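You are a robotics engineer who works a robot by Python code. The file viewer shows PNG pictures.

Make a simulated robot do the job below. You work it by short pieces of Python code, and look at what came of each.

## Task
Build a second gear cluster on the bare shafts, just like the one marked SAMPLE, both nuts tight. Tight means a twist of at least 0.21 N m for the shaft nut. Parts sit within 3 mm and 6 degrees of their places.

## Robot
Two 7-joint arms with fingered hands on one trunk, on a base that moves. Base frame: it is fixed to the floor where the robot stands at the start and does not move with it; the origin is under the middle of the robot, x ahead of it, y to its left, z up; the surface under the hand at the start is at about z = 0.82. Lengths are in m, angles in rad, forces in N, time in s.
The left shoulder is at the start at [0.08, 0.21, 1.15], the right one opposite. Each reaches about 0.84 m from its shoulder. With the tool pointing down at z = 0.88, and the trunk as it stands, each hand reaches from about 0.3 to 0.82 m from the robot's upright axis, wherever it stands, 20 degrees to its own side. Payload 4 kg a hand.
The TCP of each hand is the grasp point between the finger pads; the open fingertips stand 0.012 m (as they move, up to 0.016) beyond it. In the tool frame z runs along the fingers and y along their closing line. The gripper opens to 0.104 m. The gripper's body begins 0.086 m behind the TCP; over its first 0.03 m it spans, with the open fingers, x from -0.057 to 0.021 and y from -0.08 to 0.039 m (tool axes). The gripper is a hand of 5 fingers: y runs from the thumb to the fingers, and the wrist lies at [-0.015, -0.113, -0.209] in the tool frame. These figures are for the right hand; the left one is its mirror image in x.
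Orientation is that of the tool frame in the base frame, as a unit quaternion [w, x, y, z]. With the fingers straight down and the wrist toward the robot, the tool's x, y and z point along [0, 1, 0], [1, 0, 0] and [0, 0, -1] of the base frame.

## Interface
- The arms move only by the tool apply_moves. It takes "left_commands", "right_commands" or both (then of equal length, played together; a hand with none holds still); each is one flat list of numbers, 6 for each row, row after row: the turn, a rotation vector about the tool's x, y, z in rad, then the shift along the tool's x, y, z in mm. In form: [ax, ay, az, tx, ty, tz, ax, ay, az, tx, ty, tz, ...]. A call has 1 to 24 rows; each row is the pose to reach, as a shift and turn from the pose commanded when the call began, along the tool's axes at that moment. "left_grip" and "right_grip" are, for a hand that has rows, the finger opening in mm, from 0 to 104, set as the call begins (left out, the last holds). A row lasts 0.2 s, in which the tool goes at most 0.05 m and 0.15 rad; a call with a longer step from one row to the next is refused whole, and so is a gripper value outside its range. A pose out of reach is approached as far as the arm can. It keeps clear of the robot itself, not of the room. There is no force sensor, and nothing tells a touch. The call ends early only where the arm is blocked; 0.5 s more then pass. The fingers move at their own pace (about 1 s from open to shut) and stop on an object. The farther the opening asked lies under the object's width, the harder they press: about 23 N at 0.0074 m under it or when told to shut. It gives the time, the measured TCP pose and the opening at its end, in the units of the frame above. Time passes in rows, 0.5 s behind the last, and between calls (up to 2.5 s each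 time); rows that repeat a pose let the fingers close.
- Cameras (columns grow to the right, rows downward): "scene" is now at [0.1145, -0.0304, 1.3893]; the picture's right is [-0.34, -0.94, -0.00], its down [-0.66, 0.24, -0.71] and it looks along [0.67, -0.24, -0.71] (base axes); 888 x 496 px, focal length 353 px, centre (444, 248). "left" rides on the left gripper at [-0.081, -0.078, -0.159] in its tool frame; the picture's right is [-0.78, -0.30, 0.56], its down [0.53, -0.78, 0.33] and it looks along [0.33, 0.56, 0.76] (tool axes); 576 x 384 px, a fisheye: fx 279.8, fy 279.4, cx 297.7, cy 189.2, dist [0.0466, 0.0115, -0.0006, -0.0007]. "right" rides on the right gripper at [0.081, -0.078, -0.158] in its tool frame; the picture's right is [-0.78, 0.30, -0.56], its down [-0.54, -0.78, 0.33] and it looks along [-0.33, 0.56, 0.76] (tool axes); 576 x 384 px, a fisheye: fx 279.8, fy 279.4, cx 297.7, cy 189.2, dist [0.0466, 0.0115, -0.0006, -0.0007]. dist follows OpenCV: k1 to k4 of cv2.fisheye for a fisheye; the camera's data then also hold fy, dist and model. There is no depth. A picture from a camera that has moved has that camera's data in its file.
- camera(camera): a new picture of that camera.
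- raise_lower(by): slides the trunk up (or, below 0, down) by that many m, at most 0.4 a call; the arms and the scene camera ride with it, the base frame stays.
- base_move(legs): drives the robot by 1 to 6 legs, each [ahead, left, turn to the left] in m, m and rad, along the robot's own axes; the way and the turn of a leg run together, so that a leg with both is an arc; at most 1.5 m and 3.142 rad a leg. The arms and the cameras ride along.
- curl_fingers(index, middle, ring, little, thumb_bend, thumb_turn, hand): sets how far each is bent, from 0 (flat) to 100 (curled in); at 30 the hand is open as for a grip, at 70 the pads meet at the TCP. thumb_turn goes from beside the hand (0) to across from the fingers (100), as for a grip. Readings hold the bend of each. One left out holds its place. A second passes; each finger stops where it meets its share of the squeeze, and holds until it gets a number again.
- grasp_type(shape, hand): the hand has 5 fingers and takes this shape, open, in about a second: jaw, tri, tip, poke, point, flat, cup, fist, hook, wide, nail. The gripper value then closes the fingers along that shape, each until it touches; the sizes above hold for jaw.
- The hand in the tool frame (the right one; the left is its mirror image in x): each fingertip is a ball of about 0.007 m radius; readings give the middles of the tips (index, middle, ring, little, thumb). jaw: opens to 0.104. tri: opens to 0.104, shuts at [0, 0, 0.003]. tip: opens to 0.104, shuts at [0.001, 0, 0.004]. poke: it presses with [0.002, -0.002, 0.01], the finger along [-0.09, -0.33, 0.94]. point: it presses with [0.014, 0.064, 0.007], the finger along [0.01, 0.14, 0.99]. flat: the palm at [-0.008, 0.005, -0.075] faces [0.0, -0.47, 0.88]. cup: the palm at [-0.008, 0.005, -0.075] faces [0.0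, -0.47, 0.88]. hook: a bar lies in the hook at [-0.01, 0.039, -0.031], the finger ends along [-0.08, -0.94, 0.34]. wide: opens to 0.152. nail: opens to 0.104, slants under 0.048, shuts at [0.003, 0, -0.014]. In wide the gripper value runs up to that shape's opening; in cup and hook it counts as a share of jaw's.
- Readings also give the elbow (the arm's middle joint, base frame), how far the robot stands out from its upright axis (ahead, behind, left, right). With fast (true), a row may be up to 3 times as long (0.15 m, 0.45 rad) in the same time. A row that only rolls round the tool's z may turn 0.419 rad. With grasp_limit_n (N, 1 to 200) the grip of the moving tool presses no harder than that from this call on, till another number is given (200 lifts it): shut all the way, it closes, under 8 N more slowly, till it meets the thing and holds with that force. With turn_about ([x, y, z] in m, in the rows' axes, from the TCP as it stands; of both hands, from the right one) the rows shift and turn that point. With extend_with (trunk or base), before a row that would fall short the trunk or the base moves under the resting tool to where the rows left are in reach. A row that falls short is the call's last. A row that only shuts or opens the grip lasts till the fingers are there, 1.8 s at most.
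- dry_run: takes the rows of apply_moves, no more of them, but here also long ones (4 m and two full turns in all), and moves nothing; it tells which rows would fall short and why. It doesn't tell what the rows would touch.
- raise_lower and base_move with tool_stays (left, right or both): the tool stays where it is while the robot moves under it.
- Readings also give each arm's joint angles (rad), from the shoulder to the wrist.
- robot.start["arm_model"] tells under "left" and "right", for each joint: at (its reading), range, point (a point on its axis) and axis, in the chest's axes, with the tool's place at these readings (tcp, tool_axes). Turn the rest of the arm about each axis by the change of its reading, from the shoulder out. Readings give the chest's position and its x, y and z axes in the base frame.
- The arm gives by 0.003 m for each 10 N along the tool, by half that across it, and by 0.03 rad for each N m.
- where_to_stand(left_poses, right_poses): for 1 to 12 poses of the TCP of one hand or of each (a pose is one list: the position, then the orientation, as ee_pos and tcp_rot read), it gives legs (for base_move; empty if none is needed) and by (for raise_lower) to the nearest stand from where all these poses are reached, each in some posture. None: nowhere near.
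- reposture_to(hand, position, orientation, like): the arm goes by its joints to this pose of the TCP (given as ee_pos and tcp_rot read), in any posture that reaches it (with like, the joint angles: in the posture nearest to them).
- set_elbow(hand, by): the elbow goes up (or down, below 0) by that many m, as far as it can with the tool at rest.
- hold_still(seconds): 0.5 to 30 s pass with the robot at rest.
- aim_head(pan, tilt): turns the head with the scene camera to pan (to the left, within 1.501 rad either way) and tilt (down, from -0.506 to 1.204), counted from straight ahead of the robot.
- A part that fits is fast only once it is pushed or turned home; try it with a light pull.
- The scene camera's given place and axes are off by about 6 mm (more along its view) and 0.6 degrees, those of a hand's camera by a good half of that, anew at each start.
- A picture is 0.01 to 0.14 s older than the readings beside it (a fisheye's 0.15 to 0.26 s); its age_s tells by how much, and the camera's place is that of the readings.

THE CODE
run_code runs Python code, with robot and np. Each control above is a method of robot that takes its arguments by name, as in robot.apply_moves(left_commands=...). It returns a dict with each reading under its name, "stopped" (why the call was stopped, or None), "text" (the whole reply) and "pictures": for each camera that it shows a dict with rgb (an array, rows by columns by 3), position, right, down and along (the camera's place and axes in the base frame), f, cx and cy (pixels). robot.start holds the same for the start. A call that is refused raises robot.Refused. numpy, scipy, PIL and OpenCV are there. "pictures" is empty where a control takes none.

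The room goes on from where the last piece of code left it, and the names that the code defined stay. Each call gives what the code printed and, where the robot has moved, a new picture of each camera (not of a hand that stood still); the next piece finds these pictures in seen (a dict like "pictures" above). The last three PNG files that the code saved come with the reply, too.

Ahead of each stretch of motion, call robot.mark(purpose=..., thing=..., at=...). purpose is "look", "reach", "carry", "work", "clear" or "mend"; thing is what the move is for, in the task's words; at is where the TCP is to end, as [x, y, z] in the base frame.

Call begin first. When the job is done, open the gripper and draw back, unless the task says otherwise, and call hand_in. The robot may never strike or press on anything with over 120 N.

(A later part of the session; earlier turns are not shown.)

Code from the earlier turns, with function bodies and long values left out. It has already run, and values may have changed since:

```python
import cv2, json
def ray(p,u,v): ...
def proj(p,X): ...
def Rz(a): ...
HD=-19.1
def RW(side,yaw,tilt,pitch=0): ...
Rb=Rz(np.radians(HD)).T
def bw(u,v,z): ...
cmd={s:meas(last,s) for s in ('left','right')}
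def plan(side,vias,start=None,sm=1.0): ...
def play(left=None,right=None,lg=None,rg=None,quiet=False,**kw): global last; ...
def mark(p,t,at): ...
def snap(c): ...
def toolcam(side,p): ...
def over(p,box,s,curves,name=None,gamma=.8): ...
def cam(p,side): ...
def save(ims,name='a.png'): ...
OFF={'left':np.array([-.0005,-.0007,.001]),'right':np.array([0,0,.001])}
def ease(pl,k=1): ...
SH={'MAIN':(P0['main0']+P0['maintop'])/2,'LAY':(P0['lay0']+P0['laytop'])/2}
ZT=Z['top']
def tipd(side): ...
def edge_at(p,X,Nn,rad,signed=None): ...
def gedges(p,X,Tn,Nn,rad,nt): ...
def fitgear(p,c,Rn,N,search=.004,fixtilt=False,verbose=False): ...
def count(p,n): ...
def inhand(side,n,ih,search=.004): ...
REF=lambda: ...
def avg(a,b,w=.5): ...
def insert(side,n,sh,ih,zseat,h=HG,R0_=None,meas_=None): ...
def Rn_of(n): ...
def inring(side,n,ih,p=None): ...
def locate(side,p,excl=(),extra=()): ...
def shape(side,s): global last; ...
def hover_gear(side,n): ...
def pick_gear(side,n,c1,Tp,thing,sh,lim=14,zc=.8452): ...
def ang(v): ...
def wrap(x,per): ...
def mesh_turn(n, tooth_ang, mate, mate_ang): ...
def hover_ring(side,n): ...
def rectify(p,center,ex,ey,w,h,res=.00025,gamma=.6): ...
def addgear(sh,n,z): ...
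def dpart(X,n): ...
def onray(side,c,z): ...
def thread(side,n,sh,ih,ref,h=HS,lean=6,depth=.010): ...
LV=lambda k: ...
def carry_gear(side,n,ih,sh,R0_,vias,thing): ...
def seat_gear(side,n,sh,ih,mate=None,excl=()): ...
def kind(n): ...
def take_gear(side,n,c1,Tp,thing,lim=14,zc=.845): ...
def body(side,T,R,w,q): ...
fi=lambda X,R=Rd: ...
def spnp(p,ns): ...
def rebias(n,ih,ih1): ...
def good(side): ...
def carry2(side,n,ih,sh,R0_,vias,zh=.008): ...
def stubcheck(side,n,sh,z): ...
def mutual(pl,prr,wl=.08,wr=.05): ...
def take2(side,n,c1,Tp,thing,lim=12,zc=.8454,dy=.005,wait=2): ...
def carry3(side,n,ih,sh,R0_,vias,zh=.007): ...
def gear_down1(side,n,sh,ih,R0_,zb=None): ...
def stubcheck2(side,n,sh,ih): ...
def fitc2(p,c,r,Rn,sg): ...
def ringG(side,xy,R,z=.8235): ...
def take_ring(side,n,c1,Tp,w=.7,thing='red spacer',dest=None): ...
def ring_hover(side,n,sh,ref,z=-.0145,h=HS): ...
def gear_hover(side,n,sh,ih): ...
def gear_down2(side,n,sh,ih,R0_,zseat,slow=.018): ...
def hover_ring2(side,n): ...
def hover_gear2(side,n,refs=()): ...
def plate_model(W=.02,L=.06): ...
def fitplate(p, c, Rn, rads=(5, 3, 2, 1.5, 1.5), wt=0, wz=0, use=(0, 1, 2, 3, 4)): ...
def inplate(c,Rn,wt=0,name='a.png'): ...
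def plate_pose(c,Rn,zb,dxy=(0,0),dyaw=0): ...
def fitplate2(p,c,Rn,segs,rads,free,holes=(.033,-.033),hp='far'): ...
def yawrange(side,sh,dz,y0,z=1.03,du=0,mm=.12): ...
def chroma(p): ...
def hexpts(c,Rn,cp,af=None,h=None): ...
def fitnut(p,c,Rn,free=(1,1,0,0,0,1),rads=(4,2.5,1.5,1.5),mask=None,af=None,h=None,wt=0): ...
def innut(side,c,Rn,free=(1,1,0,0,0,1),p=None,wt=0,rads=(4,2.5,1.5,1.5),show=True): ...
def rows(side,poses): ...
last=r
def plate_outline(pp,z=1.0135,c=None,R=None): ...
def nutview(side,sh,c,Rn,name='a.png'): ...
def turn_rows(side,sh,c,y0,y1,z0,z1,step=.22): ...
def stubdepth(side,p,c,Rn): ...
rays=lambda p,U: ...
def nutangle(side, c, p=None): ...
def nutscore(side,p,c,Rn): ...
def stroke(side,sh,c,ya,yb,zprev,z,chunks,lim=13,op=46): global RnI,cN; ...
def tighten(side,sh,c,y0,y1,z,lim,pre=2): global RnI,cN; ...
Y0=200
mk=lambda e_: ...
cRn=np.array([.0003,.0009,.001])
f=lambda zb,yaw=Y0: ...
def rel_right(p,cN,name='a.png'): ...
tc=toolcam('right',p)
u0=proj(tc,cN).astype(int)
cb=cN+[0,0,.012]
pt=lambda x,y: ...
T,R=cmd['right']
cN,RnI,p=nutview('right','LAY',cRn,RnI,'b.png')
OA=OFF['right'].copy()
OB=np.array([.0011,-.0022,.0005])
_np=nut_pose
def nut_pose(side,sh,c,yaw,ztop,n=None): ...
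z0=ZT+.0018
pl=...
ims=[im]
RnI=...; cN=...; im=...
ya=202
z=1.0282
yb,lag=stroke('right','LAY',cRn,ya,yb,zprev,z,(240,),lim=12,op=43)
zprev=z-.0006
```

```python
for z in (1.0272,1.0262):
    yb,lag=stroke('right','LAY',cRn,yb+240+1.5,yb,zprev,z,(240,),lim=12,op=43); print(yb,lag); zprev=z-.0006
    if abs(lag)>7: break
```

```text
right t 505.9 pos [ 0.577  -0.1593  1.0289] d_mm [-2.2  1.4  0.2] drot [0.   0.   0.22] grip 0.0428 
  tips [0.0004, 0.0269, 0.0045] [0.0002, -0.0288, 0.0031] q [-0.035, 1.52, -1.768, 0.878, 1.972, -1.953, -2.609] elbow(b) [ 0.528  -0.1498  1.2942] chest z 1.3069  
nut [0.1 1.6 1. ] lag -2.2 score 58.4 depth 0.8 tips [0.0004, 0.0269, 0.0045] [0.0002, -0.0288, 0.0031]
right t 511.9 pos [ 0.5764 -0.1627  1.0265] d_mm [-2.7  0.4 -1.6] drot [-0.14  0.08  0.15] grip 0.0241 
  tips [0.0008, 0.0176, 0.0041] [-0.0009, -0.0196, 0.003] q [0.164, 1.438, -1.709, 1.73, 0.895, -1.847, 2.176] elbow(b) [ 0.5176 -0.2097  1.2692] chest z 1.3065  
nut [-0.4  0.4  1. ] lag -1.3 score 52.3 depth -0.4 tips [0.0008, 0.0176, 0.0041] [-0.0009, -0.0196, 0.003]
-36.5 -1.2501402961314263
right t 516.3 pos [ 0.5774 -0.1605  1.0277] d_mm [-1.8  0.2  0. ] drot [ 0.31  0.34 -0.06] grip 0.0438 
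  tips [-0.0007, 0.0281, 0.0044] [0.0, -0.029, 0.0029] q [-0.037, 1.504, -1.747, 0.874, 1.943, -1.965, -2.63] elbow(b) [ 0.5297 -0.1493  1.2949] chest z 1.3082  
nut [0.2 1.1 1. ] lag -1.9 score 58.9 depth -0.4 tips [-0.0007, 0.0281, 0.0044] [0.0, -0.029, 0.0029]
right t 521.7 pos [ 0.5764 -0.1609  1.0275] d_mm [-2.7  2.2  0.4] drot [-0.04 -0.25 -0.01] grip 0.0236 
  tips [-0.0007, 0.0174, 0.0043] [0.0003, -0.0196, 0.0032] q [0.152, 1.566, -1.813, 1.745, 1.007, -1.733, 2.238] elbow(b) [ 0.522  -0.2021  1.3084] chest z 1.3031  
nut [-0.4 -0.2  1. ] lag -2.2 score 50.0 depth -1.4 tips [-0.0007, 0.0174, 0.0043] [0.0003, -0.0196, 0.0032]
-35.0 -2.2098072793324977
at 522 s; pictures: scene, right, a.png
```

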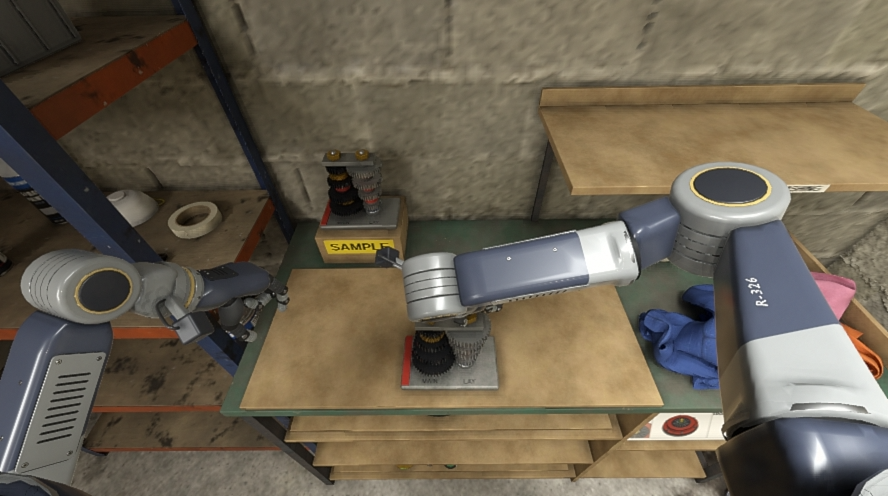

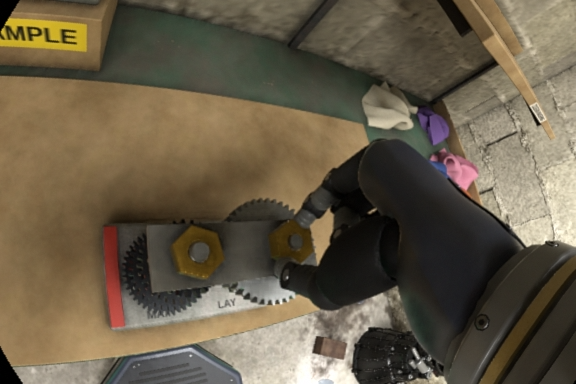

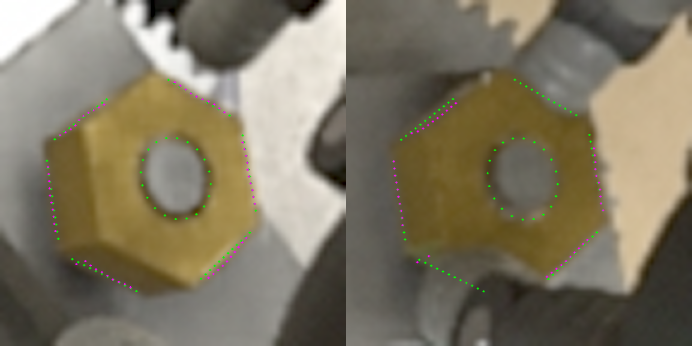

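```python
z=1.0252
yb,lag=stroke('right','LAY',cRn,yb+240+2,yb,zprev,z,(240,),lim=12,op=43); print(yb,lag); zprev=z-.0006
```

```text
right t 526.3 pos [ 0.5763 -0.1596  1.0258] d_mm [-2.9  1.1 -0.9] drot [0.08 0.09 0.29] grip 0.0424 
  tips [-0.0001, 0.0291, 0.0039] [-0.0004, -0.03, 0.0032] q [-0.044, 1.52, -1.777, 0.888, 1.953, -1.957, -2.656] elbow(b) [ 0.5284 -0.1452  1.2956] chest z 1.3068  
nut [0.6 0.2 1. ] lag -2.3 score 58.3 depth -1.4 tips [-0.0001, 0.0291, 0.0039] [-0.0004, -0.03, 0.0032]
right t 532.0 pos [ 0.5759 -0.1624  1.024 ] d_mm [-3.1  0.7 -2.1] drot [ 0.18 -0.18  0.17] grip 0.0217 
  tips [0.0005, 0.0166, 0.0038] [0.0009, -0.021, 0.0019] q [0.157, 1.578, -1.836, 1.756, 1.002, -1.695, 2.22] elbow(b) [ 0.5232 -0.2052  1.3119] chest z 1.3051  
nut [-1.3 -0.4  1. ] lag -1.6 score 52.1 depth -2.6 tips [0.0005, 0.0166, 0.0038] [0.0009, -0.021, 0.0019]
-33.0 -1.5868532299800968
at 532 s; pictures: scene, a.png
```

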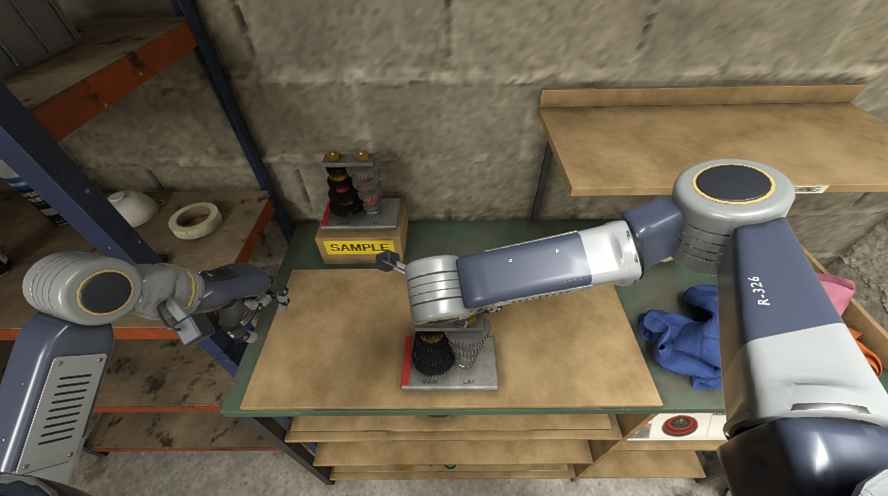

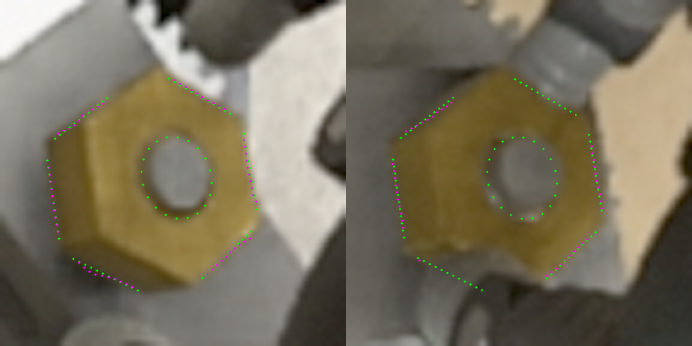

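```python
z=1.0244
yb,lag=stroke('right','LAY',cRn,yb+240+2,yb,zprev,z,(110,50,40,40),lim=13,op=43); print(yb,lag); zprev=z-.0006
```

```text
right t 536.6 pos [ 0.5769 -0.1593  1.0254] d_mm [-2.3  1.4 -0.5] drot [0.22 0.26 0.08] grip 0.0437 
  tips [-0.0009, 0.0288, 0.0038] [0.0005, -0.0305, 0.0028] q [-0.049, 1.511, -1.766, 0.888, 1.929, -1.967, -2.683] elbow(b) [ 0.5243 -0.1445  1.2969] chest z 1.309  
nut [1.6 0.  1. ] lag -1.3 score 58.9 depth -2.4 tips [-0.0009, 0.0288, 0.0038] [0.0005, -0.0305, 0.0028]
right t 540.3 pos [ 0.578  -0.1616  1.0254] d_mm [-1.4  2.  -0.2] drot [ 0.27  0.44 -0.23] grip 0.0243 
  tips [-0.0001, 0.0173, 0.0041] [-0.001, -0.0192, 0.0031] q [0.586, 1.517, -1.752, 1.501, 2.08, -0.977, -1.014] elbow(b) [ 0.468  -0.32    1.2899] chest z 1.303  
nut [-0.4  0.1  1. ] lag -1.8 score 50.1 depth -2.8 tips [-0.0001, 0.0173, 0.0041] [-0.001, -0.0192, 0.0031]
right t 542.5 pos [ 0.5775 -0.1633  1.0265] d_mm [-1.6  0.9  1. ] drot [-0.06 -0.1   0.1 ] grip 0.0225 
  tips [0.0013, 0.017, 0.0032] [0.0022, -0.019, 0.0034] q [0.717, 1.14, -1.522, 1.876, 0.993, -1.114, 0.286] elbow(b) [ 0.4218 -0.3382  1.1771] chest z 1.3044  
nut [1.4 0.2 1. ] lag 1.9 score 48.3 depth -3.4 tips [0.0013, 0.017, 0.0032] [0.0022, -0.019, 0.0034]
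right t 543.7 pos [ 0.5776 -0.1631  1.025 ] d_mm [-1.3  0.7 -0.4] drot [ 0.31 -0.19  0.28] grip 0.0225 
  tips [-0.0002, 0.0178, 0.0032] [0.0016, -0.0182, 0.003] q [0.52, 1.04, -1.499, 1.962, 0.494, -1.555, 1.131] elbow(b) [ 0.4445 -0.2834  1.1504] chest z 1.3046  
nut [ 0.9 -0.   1. ] lag 2.9 score 51.6 depth -3.8 tips [-0.0002, 0.0178, 0.0032] [0.0016, -0.0182, 0.003]
right t 544.8 pos [ 0.5775 -0.1627  1.0248] d_mm [-1.5  0.5 -0.5] drot [-0.47 -0.05 -0.02] grip 0.0224 
  tips [0.0001, 0.0171, 0.0041] [0.0007, -0.021, 0.0031] q [0.197, 1.089, -1.436, 1.765, 0.469, -2.014, 1.817] elbow(b) [ 0.4829 -0.2081  1.1651] chest z 1.306  
nut [ 0.3 -0.1  1. ] lag -1.6 score 51.1 depth -3.8 tips [0.0001, 0.0171, 0.0041] [0.0007, -0.021, 0.0031]
-31.0 -1.5760371181263682
at 545 s; pictures: scene, a.png
```

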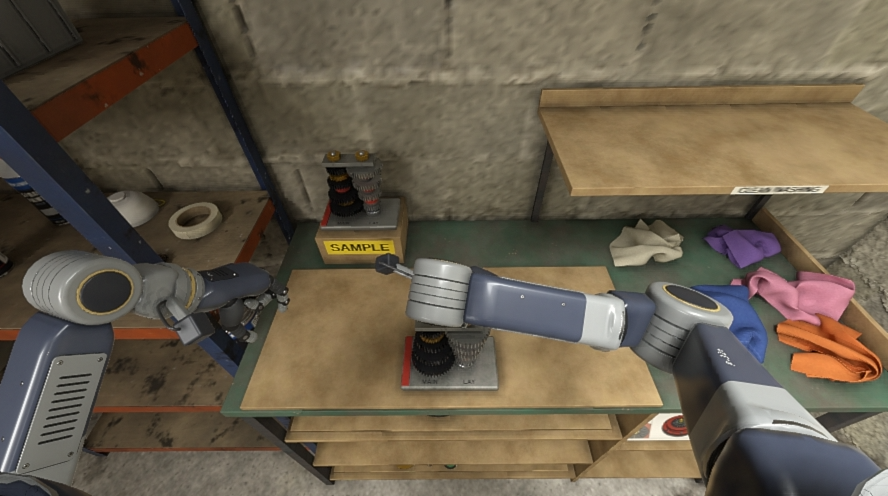

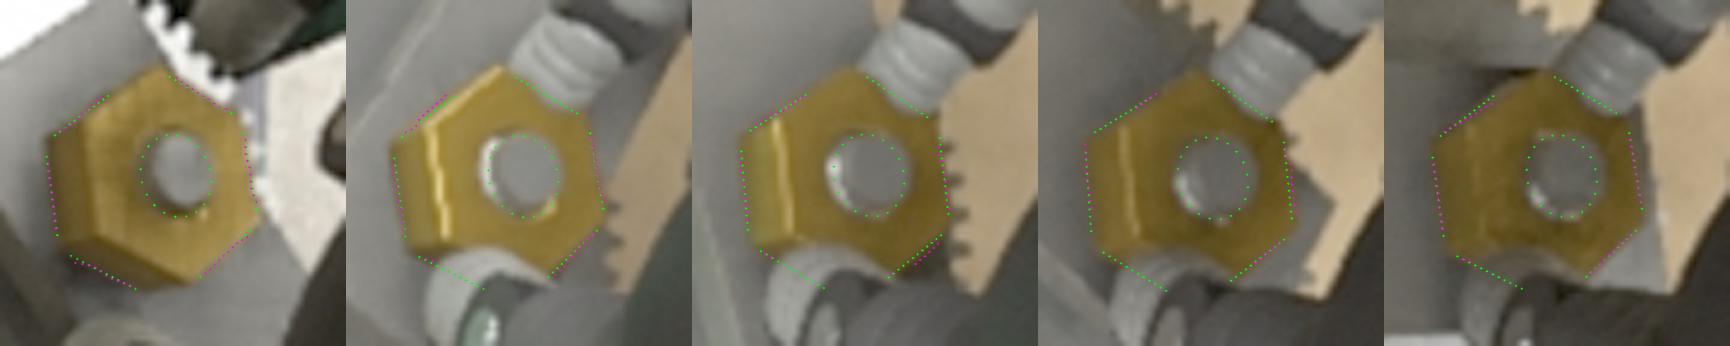

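```python
ya=yb+120+3; z=1.0243
play(right=ease([cmd['right']]+turn_rows('right','LAY',cRn,yb,ya,zprev,z,step=.36),1),rg=43)
lag,cN,RnI,im=nutangle('right',cN); print('nut angle',round((ya-lag)%60,1)); yaw=ya; ims=[im]; a_prev=ya-lag
for k in range(4):
    pl=([nut_pose('right','LAY',cRn,yaw,z)]*3 if k==0 else [])+turn_rows('right','LAY',cRn,yaw,yaw-(30 if k==0 else 20),z,z,step=.13)
    play(right=ease(pl,1),**(dict(rg=0,grasp_limit_n=20) if k==0 else {})); yaw-=30 if k==0 else 20
    lag,cN,RnI,im=nutangle('right',cN); ims.append(im); print('yaw',yaw,'nut turned',round(a_prev-(yaw-lag),1))
    if abs(lag)>8: break
save([cv2.resize(i,None,fx=.6,fy=.6) for i in ims])
```

```text
right t 548.1 pos [ 0.577  -0.1631  1.0259] d_mm [-2.3  0.6  0.1] drot [ 0.13  0.1  -0.15] grip 0.0431 
  tips [0.0001, 0.0284, 0.0037] [0.0007, -0.0292, 0.0031] q [0.642, 1.295, -1.536, 1.566, 1.733, -1.114, -0.784] elbow(b) [ 0.4476 -0.3254  1.2192] chest z 1.3037  
nut [-0.8  1.7  1. ] lag 0.7 score 58.1 depth -3.2 tips [0.0001, 0.0284, 0.0037] [0.0007, -0.0292, 0.0031]
nut angle 31.3
right t 551.4 pos [ 0.577  -0.1638  1.0258] d_mm [-2.2  0.4  0. ] drot [ 0.11 -0.05 -0.03] grip 0.0239 
  tips [0.0029, 0.0196, 0.0037] [-0.0001, -0.0167, 0.0028] q [0.728, 1.344, -1.653, 1.805, 1.321, -0.894, 0.012] elbow(b) [ 0.4331 -0.3504  1.2385] chest z 1.3055  
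nut [0.7 1.6 1. ] lag -4.9 score 46.3 depth -3.4 tips [0.0029, 0.0196, 0.0037] [-0.0001, -0.0167, 0.0028]
yaw 62.0 nut turned 24.4
right t 552.9 pos [ 0.5768 -0.1636  1.0259] d_mm [-2.3  0.6  0.1] drot [ 0.19 -0.13  0.26] grip 0.0238 
  tips [0.0047, 0.0188, 0.0039] [-0.0001, -0.0167, 0.0028] q [0.7, 1.321, -1.665, 1.913, 0.96, -1.005, 0.593] elbow(b) [ 0.4387 -0.3427  1.2296] chest z 1.3039  
nut [1.1 1.2 1. ] lag -8.6 score 44.9 depth -3.8 tips [0.0047, 0.0188, 0.0039] [-0.0001, -0.0167, 0.0028]
yaw 42.0 nut turned 40.7
at 553 s; pictures: scene, right, a.png
```

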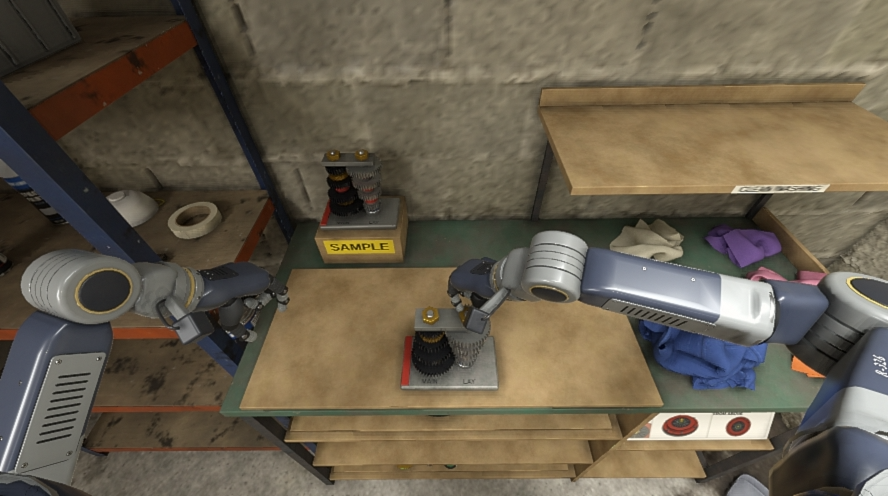

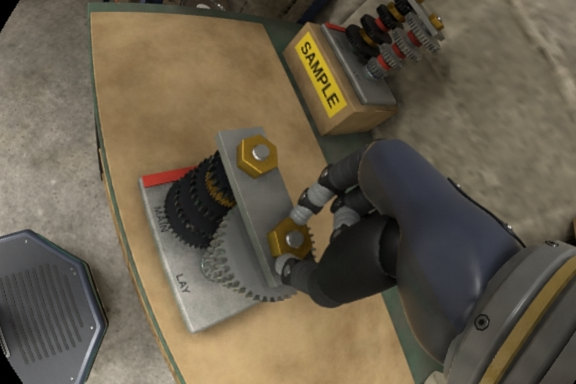

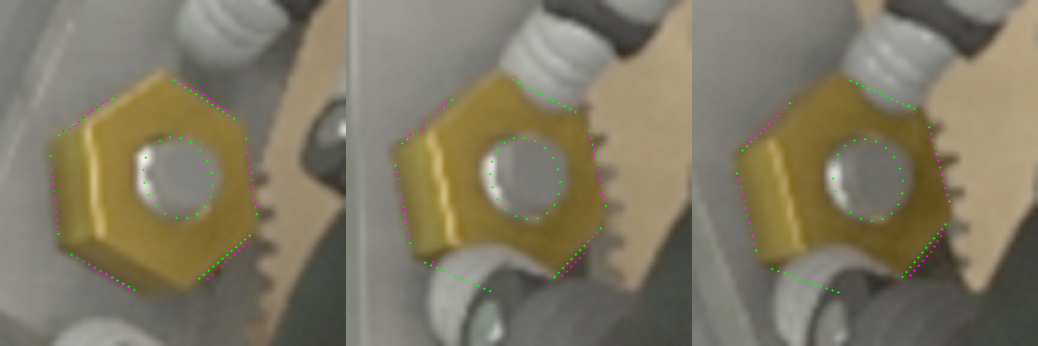

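```python
ims=[]
for k in range(3):
    play(right=ease(turn_rows('right','LAY',cRn,yaw,yaw-14,z-.0004,z-.0004,step=.08),1),rg=0,grasp_limit_n=22); yaw-=14
    lag,cN,RnI,im=nutangle('right',cN); ims.append(im); print('yaw',yaw,'nut turned',round(a_prev-(yaw-lag),1))
    if lag<-21 or lag>0: break
save([cv2.resize(i,None,fx=.8,fy=.8) for i in ims])
```

```text
right t 554.5 pos [ 0.5771 -0.1633  1.0257] d_mm [-1.9  0.8  0.3] drot [-0.1   0.24  0.67] grip 0.0226 
  tips [0.0021, 0.0191, 0.0039] [-0.0013, -0.0186, 0.0026] q [0.641, 1.285, -1.655, 1.948, 0.778, -1.173, 0.913] elbow(b) [ 0.449  -0.3257  1.2198] chest z 1.3033  
nut [1.1 0.3 1. ] lag -13.2 score 48.1 depth -3.8 tips [0.0021, 0.0191, 0.0039] [-0.0013, -0.0186, 0.0026]
yaw 28.0 nut turned 50.1
right t 555.8 pos [ 0.577  -0.1636  1.0257] d_mm [-1.9  0.3  0.3] drot [ 0.32 -0.01  0.97] grip 0.0226 
  tips [0.0021, 0.0191, 0.0039] [-0.0025, -0.0179, 0.0026] q [0.565, 1.239, -1.632, 1.963, 0.651, -1.37, 1.178] elbow(b) [ 0.4574 -0.3088  1.2076] chest z 1.3049  
nut [1.7 0.1 1. ] lag -20.2 score 49.0 depth -3.8 tips [0.0021, 0.0191, 0.0039] [-0.0025, -0.0179, 0.0026]
yaw 14.0 nut turned 57.0
right t 557.3 pos [ 0.5723 -0.1716  1.0255] d_mm [-6.6 -8.   0.1] drot [-0.43  0.4  -0.18] grip 0.0205 
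  tips [0.0002, 0.016, 0.0027] [0.003, -0.0163, 0.0021] q [0.459, 1.213, -1.611, 1.937, 0.581, -1.599, 1.435] elbow(b) [ 0.4745 -0.2835  1.2011] chest z 1.3067  
nut [4.3 6.  1. ] lag 23.9 score 16.4 depth 6.0 tips [0.0002, 0.016, 0.0027] [0.003, -0.0163, 0.0021]
yaw 0.0 nut turned 115.2
at 557 s; pictures: scene, right, a.png
```

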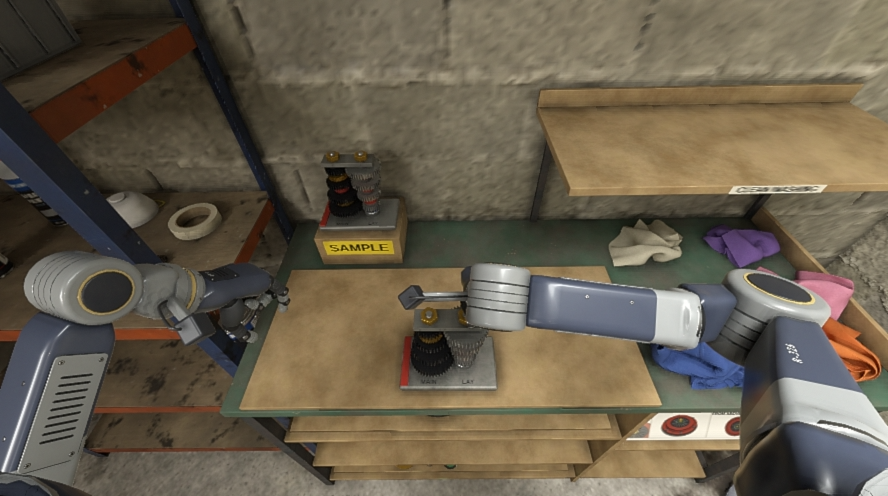

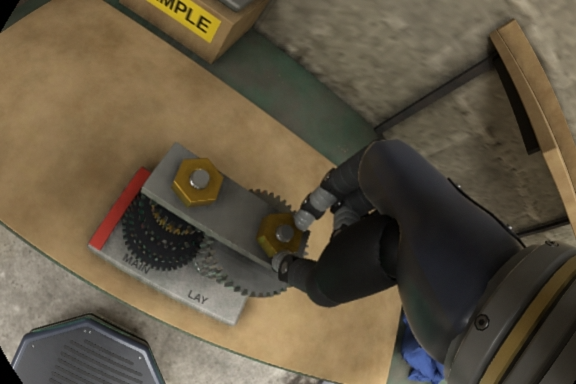

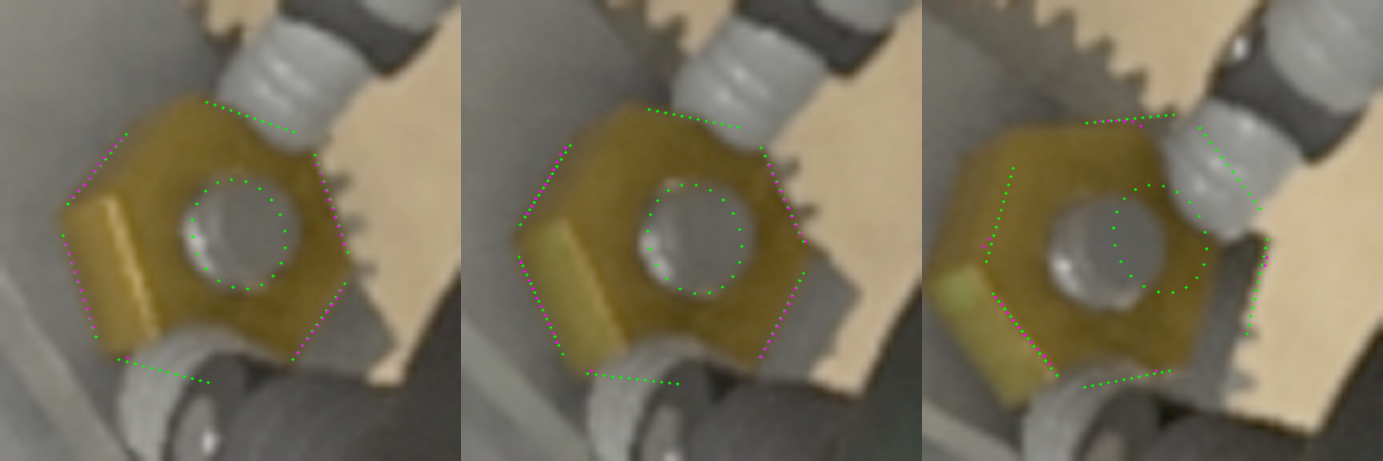

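```python
r_disp=last
play(right=[cmd['right']]*2,rg=43)
for k in ('chest position','chest axes','robot x, y, heading','right_joint angles','right_bend'): print(k,r_disp[k],last[k])
lag,cN,RnI,im=nutangle('right',np.array([0,.001,.001])); print('LAY nut turned',round((a_prev-(yaw-lag))%60+60*0,1),'(mod 60)')
p=snap('right'); pr=cam(p,'right')
cM2,RM2,e,curM2=fitnut(pr,[*SH['MAIN'],1.0235],Rz(np.radians(33.8+HD)),rads=(3,2,1.5)); print('MAIN nut angle',np.degrees(ang(RM2[:,0]))-HD,e)
save([im,over(pr,(130,130,350,300),4,curM2,None,gamma=.6)])
```

```text
right t 559.0 pos [ 0.5764 -0.1631  1.0267] d_mm [-2.5  0.5  1.3] drot [-0.04  0.25 -0.12] grip 0.0441 
  tips [-0.0005, 0.0276, 0.0045] [0.0006, -0.0288, 0.004] q [0.445, 1.211, -1.606, 1.932, 0.579, -1.593, 1.443] elbow(b) [ 0.4737 -0.2782  1.2019] chest z 1.3063  
chest position [0.1639, 0.014, 1.3067] [0.1665, 0.0171, 1.3063]
chest axes [[0.9457, -0.3252, -0.0016], [0.3252, 0.9457, 0.0016], [0.001, -0.002, 1.0]] [[0.9459, -0.3246, -0.0022], [0.3246, 0.9459, -0.0007], [0.0023, 0.0, 1.0]]
robot x, y, heading [0.1611, 0.0174, -0.337] [0.1613, 0.0176, -0.336]
right_joint angles [0.459, 1.213, -1.611, 1.937, 0.581, -1.599, 1.435] [0.445, 1.211, -1.606, 1.932, 0.579, -1.593, 1.443]
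right_bend [63.0, 100.0, 100.0, 100.0, 62.0, 100.0] [53.0, 93.0, 96.0, 97.0, 53.0, 100.0]
nut [0.8 0.3 1. ] lag 25.0 score 56.1 depth -3.6 tips [-0.0005, 0.0276, 0.0045] [0.0006, -0.0288, 0.004]
LAY nut turned 56.3 (mod 60)
MAIN nut angle 38.21240124019039 (0.22, 51)
at 559 s; pictures: scene, right, a.png
```

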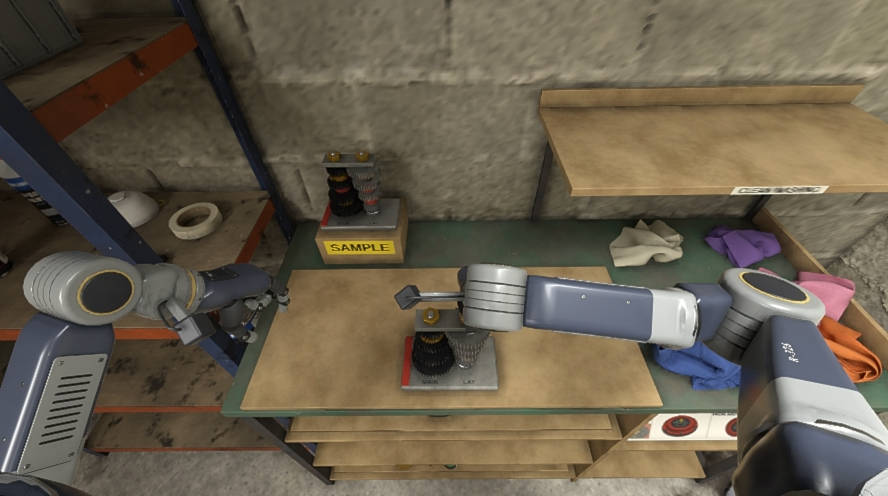

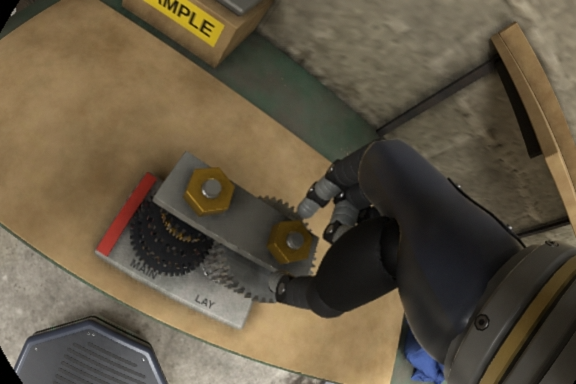

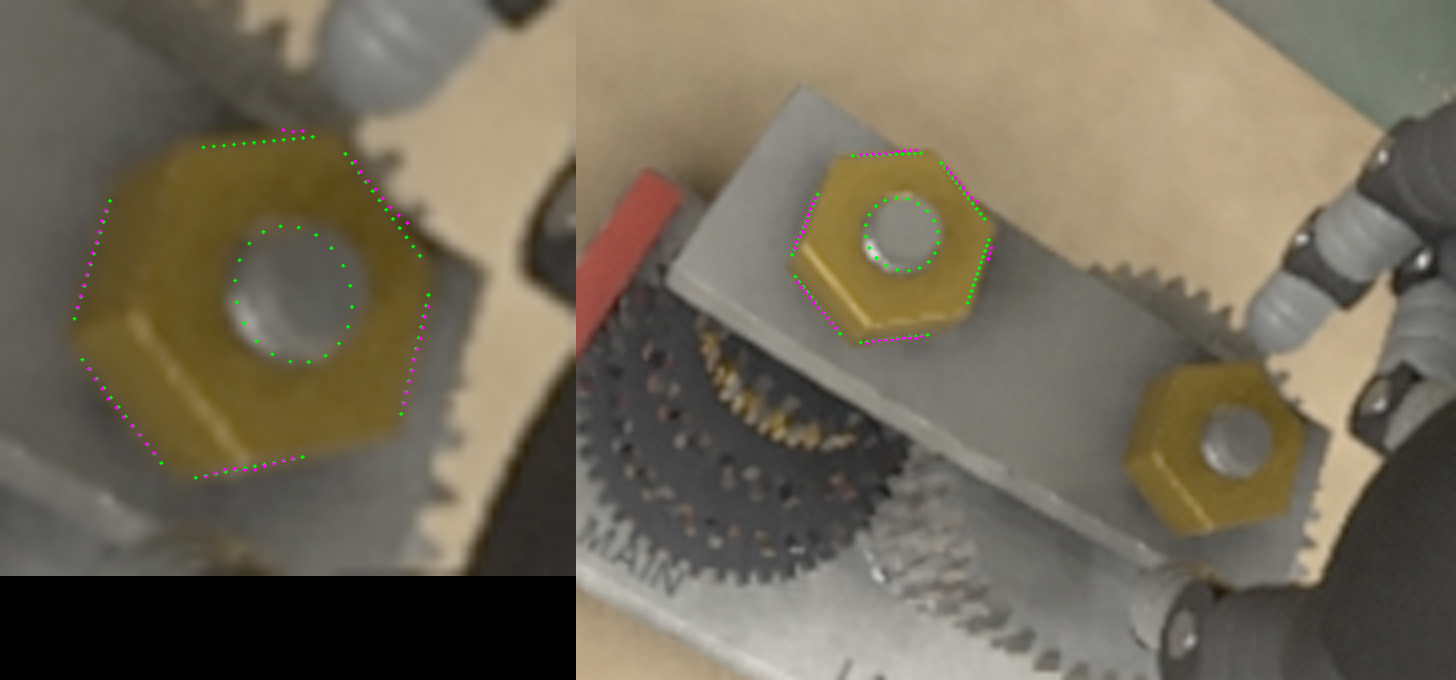

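```python
print(cmd['right'], cRn, cN, a_prev, yaw)
from PIL import Image
for c in ('scene','right'):
    p=robot.camera(camera=c)['pictures'][c]
    Image.fromarray(p['rgb']).resize((p['rgb'].shape[1]*2,p['rgb'].shape[0]*2),Image.LANCZOS).save(f'/tmp/now_{c}.png')
```

```text
(array([ 0.5789, -0.1636,  1.0254]), array([[ 0.3272,  0.9449,  0.    ],
       [ 0.9449, -0.3272,  0.    ],
       [ 0.    ,  0.    , -1.    ]])) [0.0003 0.0009 0.001 ] [0.0008 0.0003 0.001 ] 91.29213383169362 0.0
at 559 s; pictures: now_scene.png, now_right.png
```

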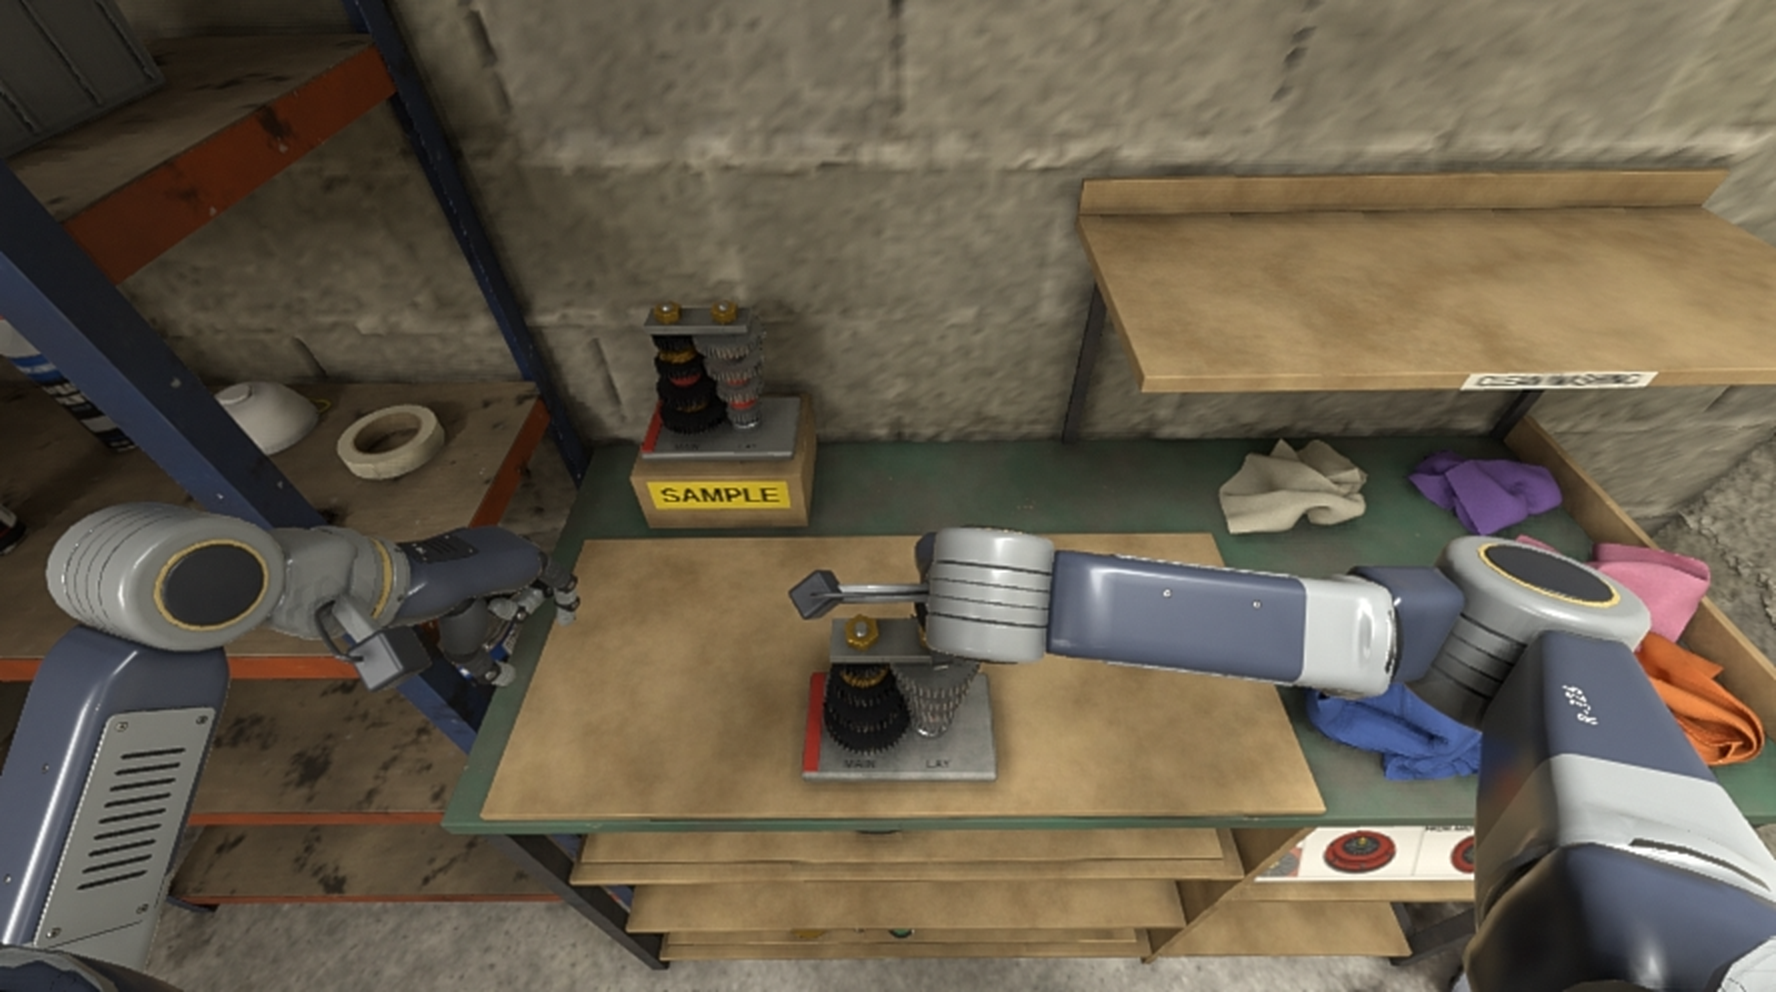

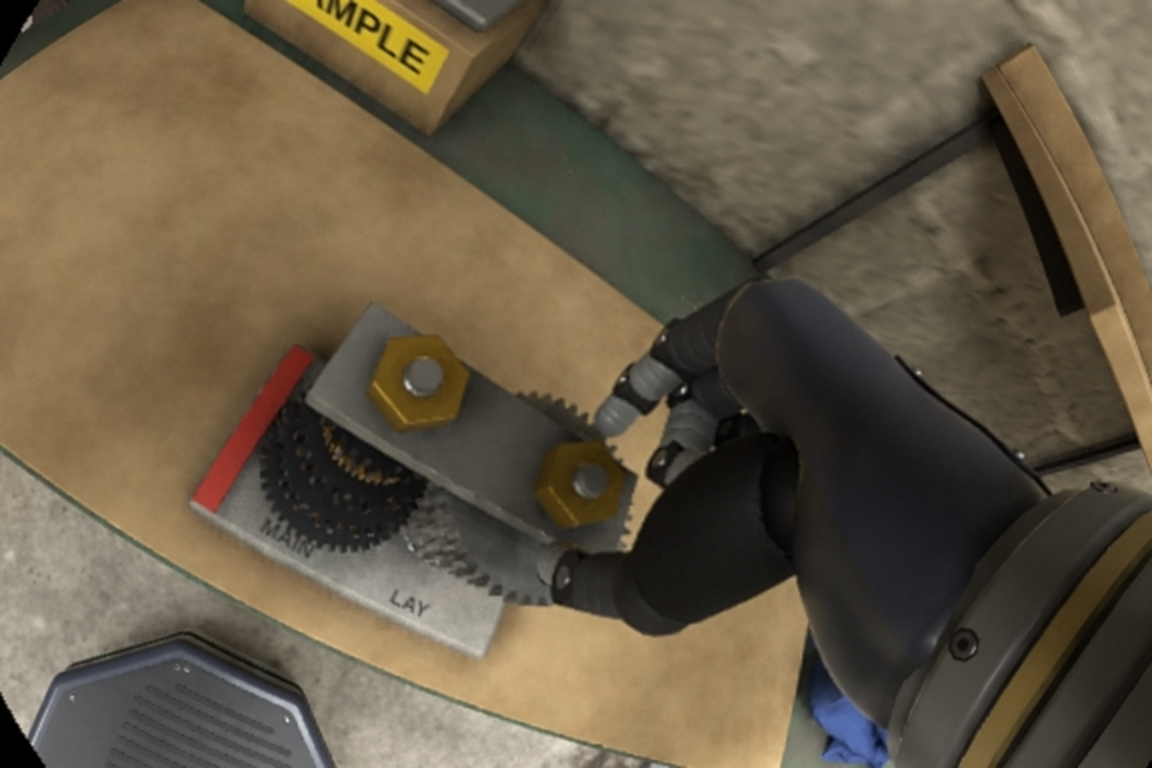

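```python
z=1.0235
print(nut_pose('right','LAY',cRn,0,z)[0], cmd['right'][0])
lag0,cN,RnI,im=nutangle('right',cN); print('angle',(0-lag0)%60)
pl=turn_rows('right','LAY',cRn,0,42,z,z,step=.2)
mark('work','LAY shaft nut',pl[-1][0])
r=play(right=pl,rg=43)
lag,cN,RnI,im=nutangle('right',cN); print('angle',(42-lag)%60); save([im]); yaw=42.
```

```text
[ 0.5789 -0.1636  1.025 ] [ 0.5789 -0.1636  1.0254]
nut [0.8 0.4 1. ] lag 25.2 score 55.8 depth -3.6 tips [-0.0005, 0.0276, 0.0045] [0.0006, -0.0288, 0.004]
angle 34.775918141504235
right t 560.6 pos [ 0.5767 -0.1633  1.0243] d_mm [-2.4  0.9 -0.7] drot [ 0.03  0.25 -0.06] grip 0.0434 
  tips [-0.0005, 0.0276, 0.0045] [0.0006, -0.0288, 0.004] q [0.693, 1.33, -1.672, 1.911, 0.96, -1.005, 0.607] elbow(b) [ 0.4414 -0.3424  1.2393] chest z 1.3036  
nut [0.9 1.6 1. ] lag 7.2 score 53.4 depth -3.6 tips [-0.0005, 0.0276, 0.0045] [0.0006, -0.0288, 0.004]
angle 34.77822024976937
at 561 s; pictures: scene, right, a.png
```

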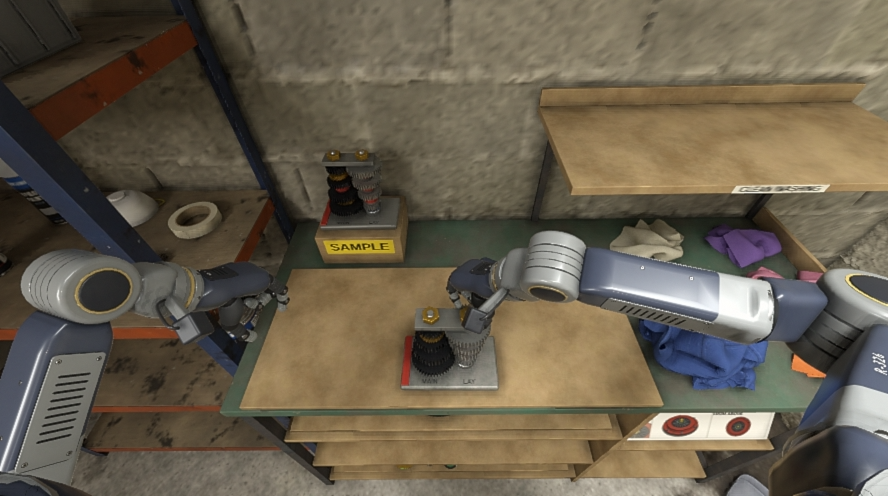

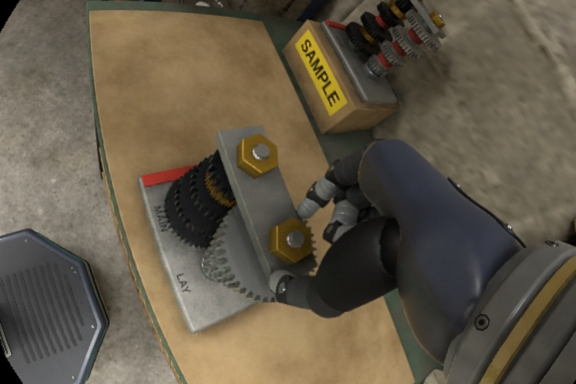

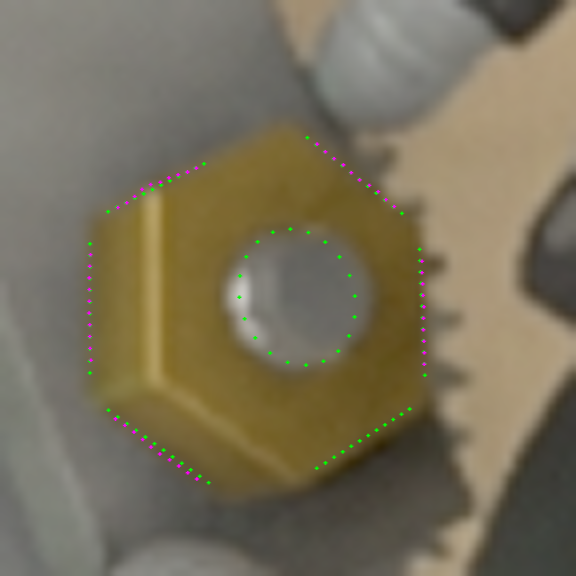

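```python
lag=tighten('right','LAY',cRn,42,24,z,22); yaw=24.
```

```text
right t 563.6 pos [ 0.5767 -0.1634  1.0241] d_mm [-2.3  0.6 -0.9] drot [-0.16 -0.01  0.37] grip 0.0239 
  tips [0.005, 0.0179, 0.0046] [-0.0029, -0.0176, 0.0013] q [0.616, 1.281, -1.66, 1.96, 0.73, -1.227, 1.016] elbow(b) [ 0.4506 -0.3212  1.2208] chest z 1.3037  
nut [0.1 0.6 1. ] lag -9.6 score 49.6 depth -3.8 tips [0.005, 0.0179, 0.0046] [-0.0029, -0.0176, 0.0013]
nut angle (mod 60) 33.6 bend [62.0, 100.0, 100.0, 100.0, 62.0, 100.0]
at 564 s; pictures: scene, right, a.png
```

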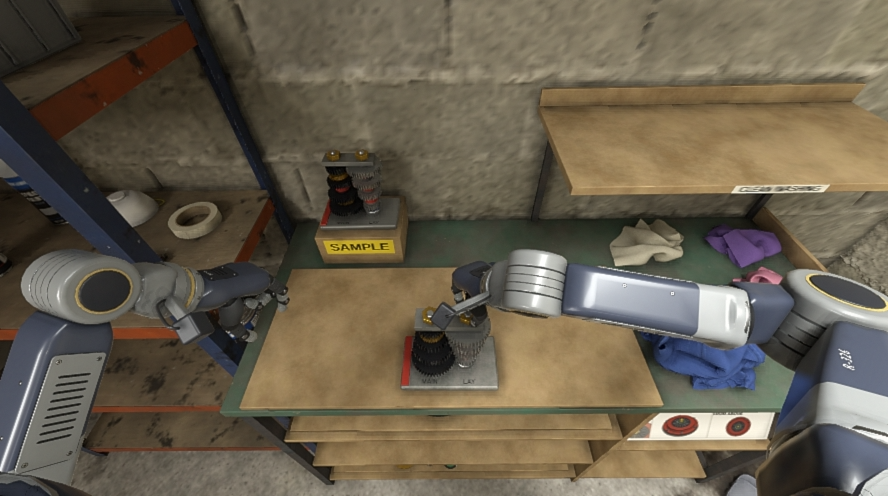

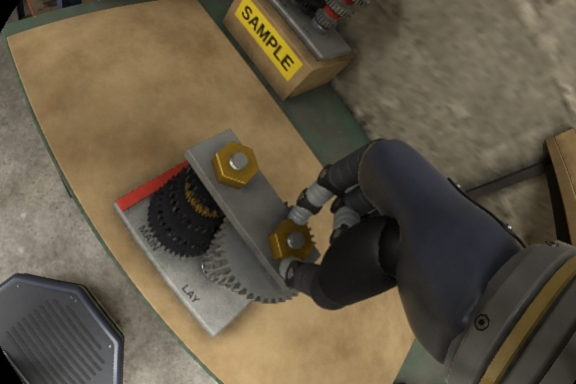

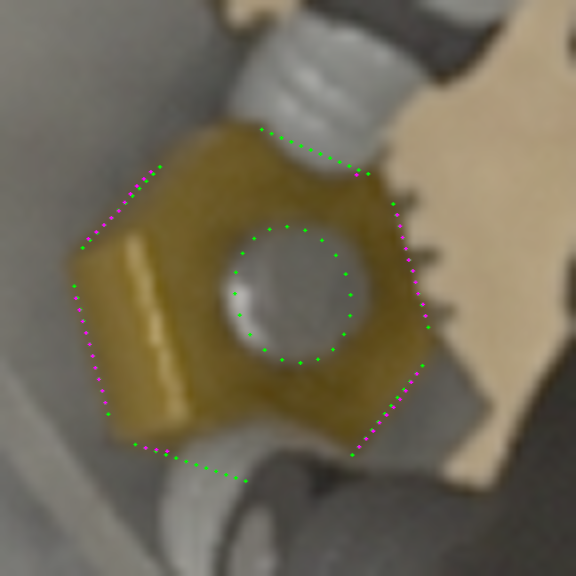

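```python
lag=tighten('right','LAY',cRn,24,12,z,22,pre=0); yaw=12.
```

```text
right t 564.8 pos [ 0.5771 -0.1631  1.0245] d_mm [-1.8  0.7 -0.5] drot [ 0.24 -0.1   0.86] grip 0.0228 
  tips [0.0035, 0.0182, 0.0038] [-0.0033, -0.0197, 0.0012] q [0.546, 1.244, -1.635, 1.962, 0.637, -1.398, 1.23] elbow(b) [ 0.4607 -0.3033  1.2106] chest z 1.3037  
nut [ 0.6 -0.1  1. ] lag -21.3 score 49.4 depth -4.0 tips [0.0035, 0.0182, 0.0038] [-0.0033, -0.0197, 0.0012]
nut angle (mod 60) 33.3 bend [62.0, 100.0, 100.0, 100.0, 62.0, 100.0]
at 565 s; pictures: scene, right, a.png
```

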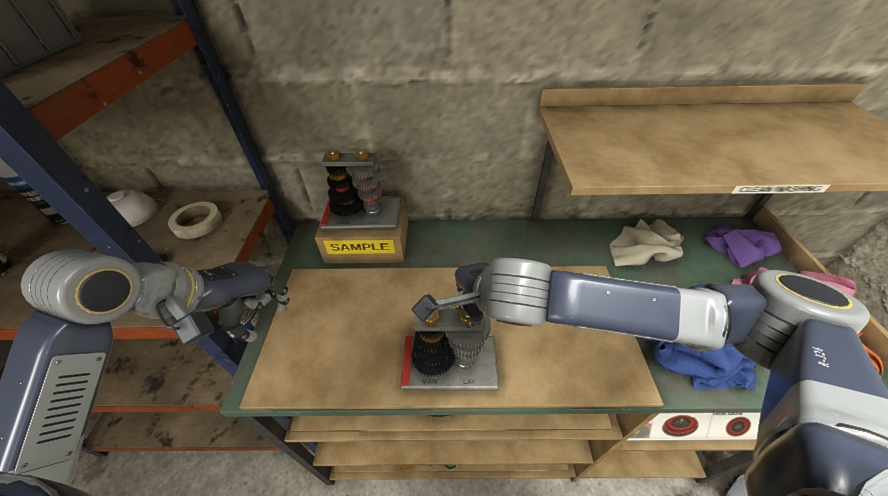

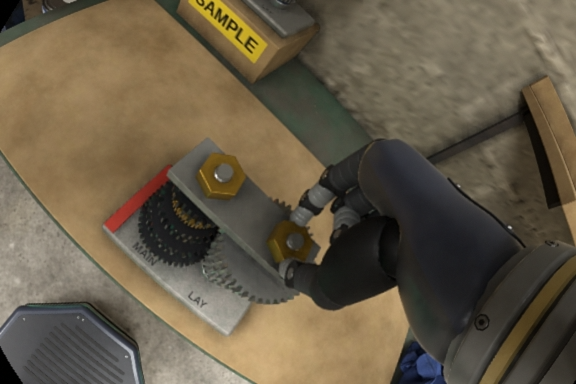

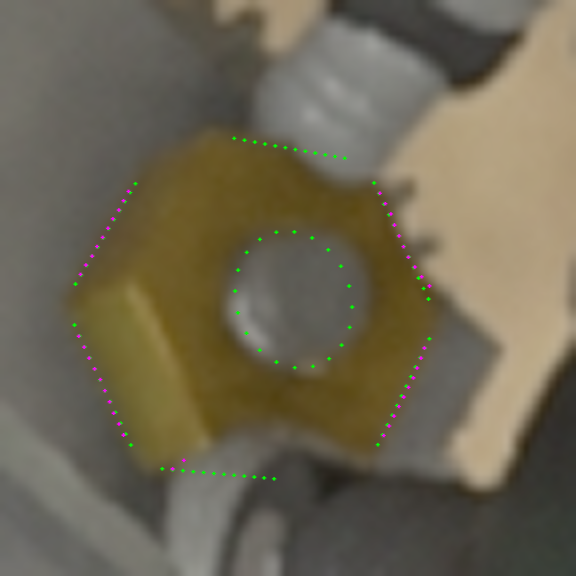

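```python
T,R=cmd['right']
Tend=bw(0.56,-0.22,1.08)
pl=[cmd['right']]*2+plan('right',[(T+[0,0,.045],R,.025),(Tend,RW('right',25,0,0),.044)],sm=1.5)
print(np.round(R,2)); print(np.round(RW('right',25,0,0),2)); print(len(pl))
d=robot.dry_run(right_commands=rows('right',pl)); print(d['text'][:300])
```

```text
[[ 0.12  0.99  0.  ]
 [ 0.99 -0.12  0.  ]
 [ 0.    0.   -1.  ]]
[[-0.1   0.99  0.  ]
 [ 0.99  0.1   0.  ]
 [ 0.    0.   -1.  ]]
12
every row is in reach
right fingertips at the last pose, as now bent (base frame): [[0.473, -0.385, 1.076], [0.453, -0.398, 1.138], [0.454, -0.415, 1.145], [0.453, -0.428, 1.15], [0.437, -0.395, 1.078]]
at 565 s; pictures: scene
```

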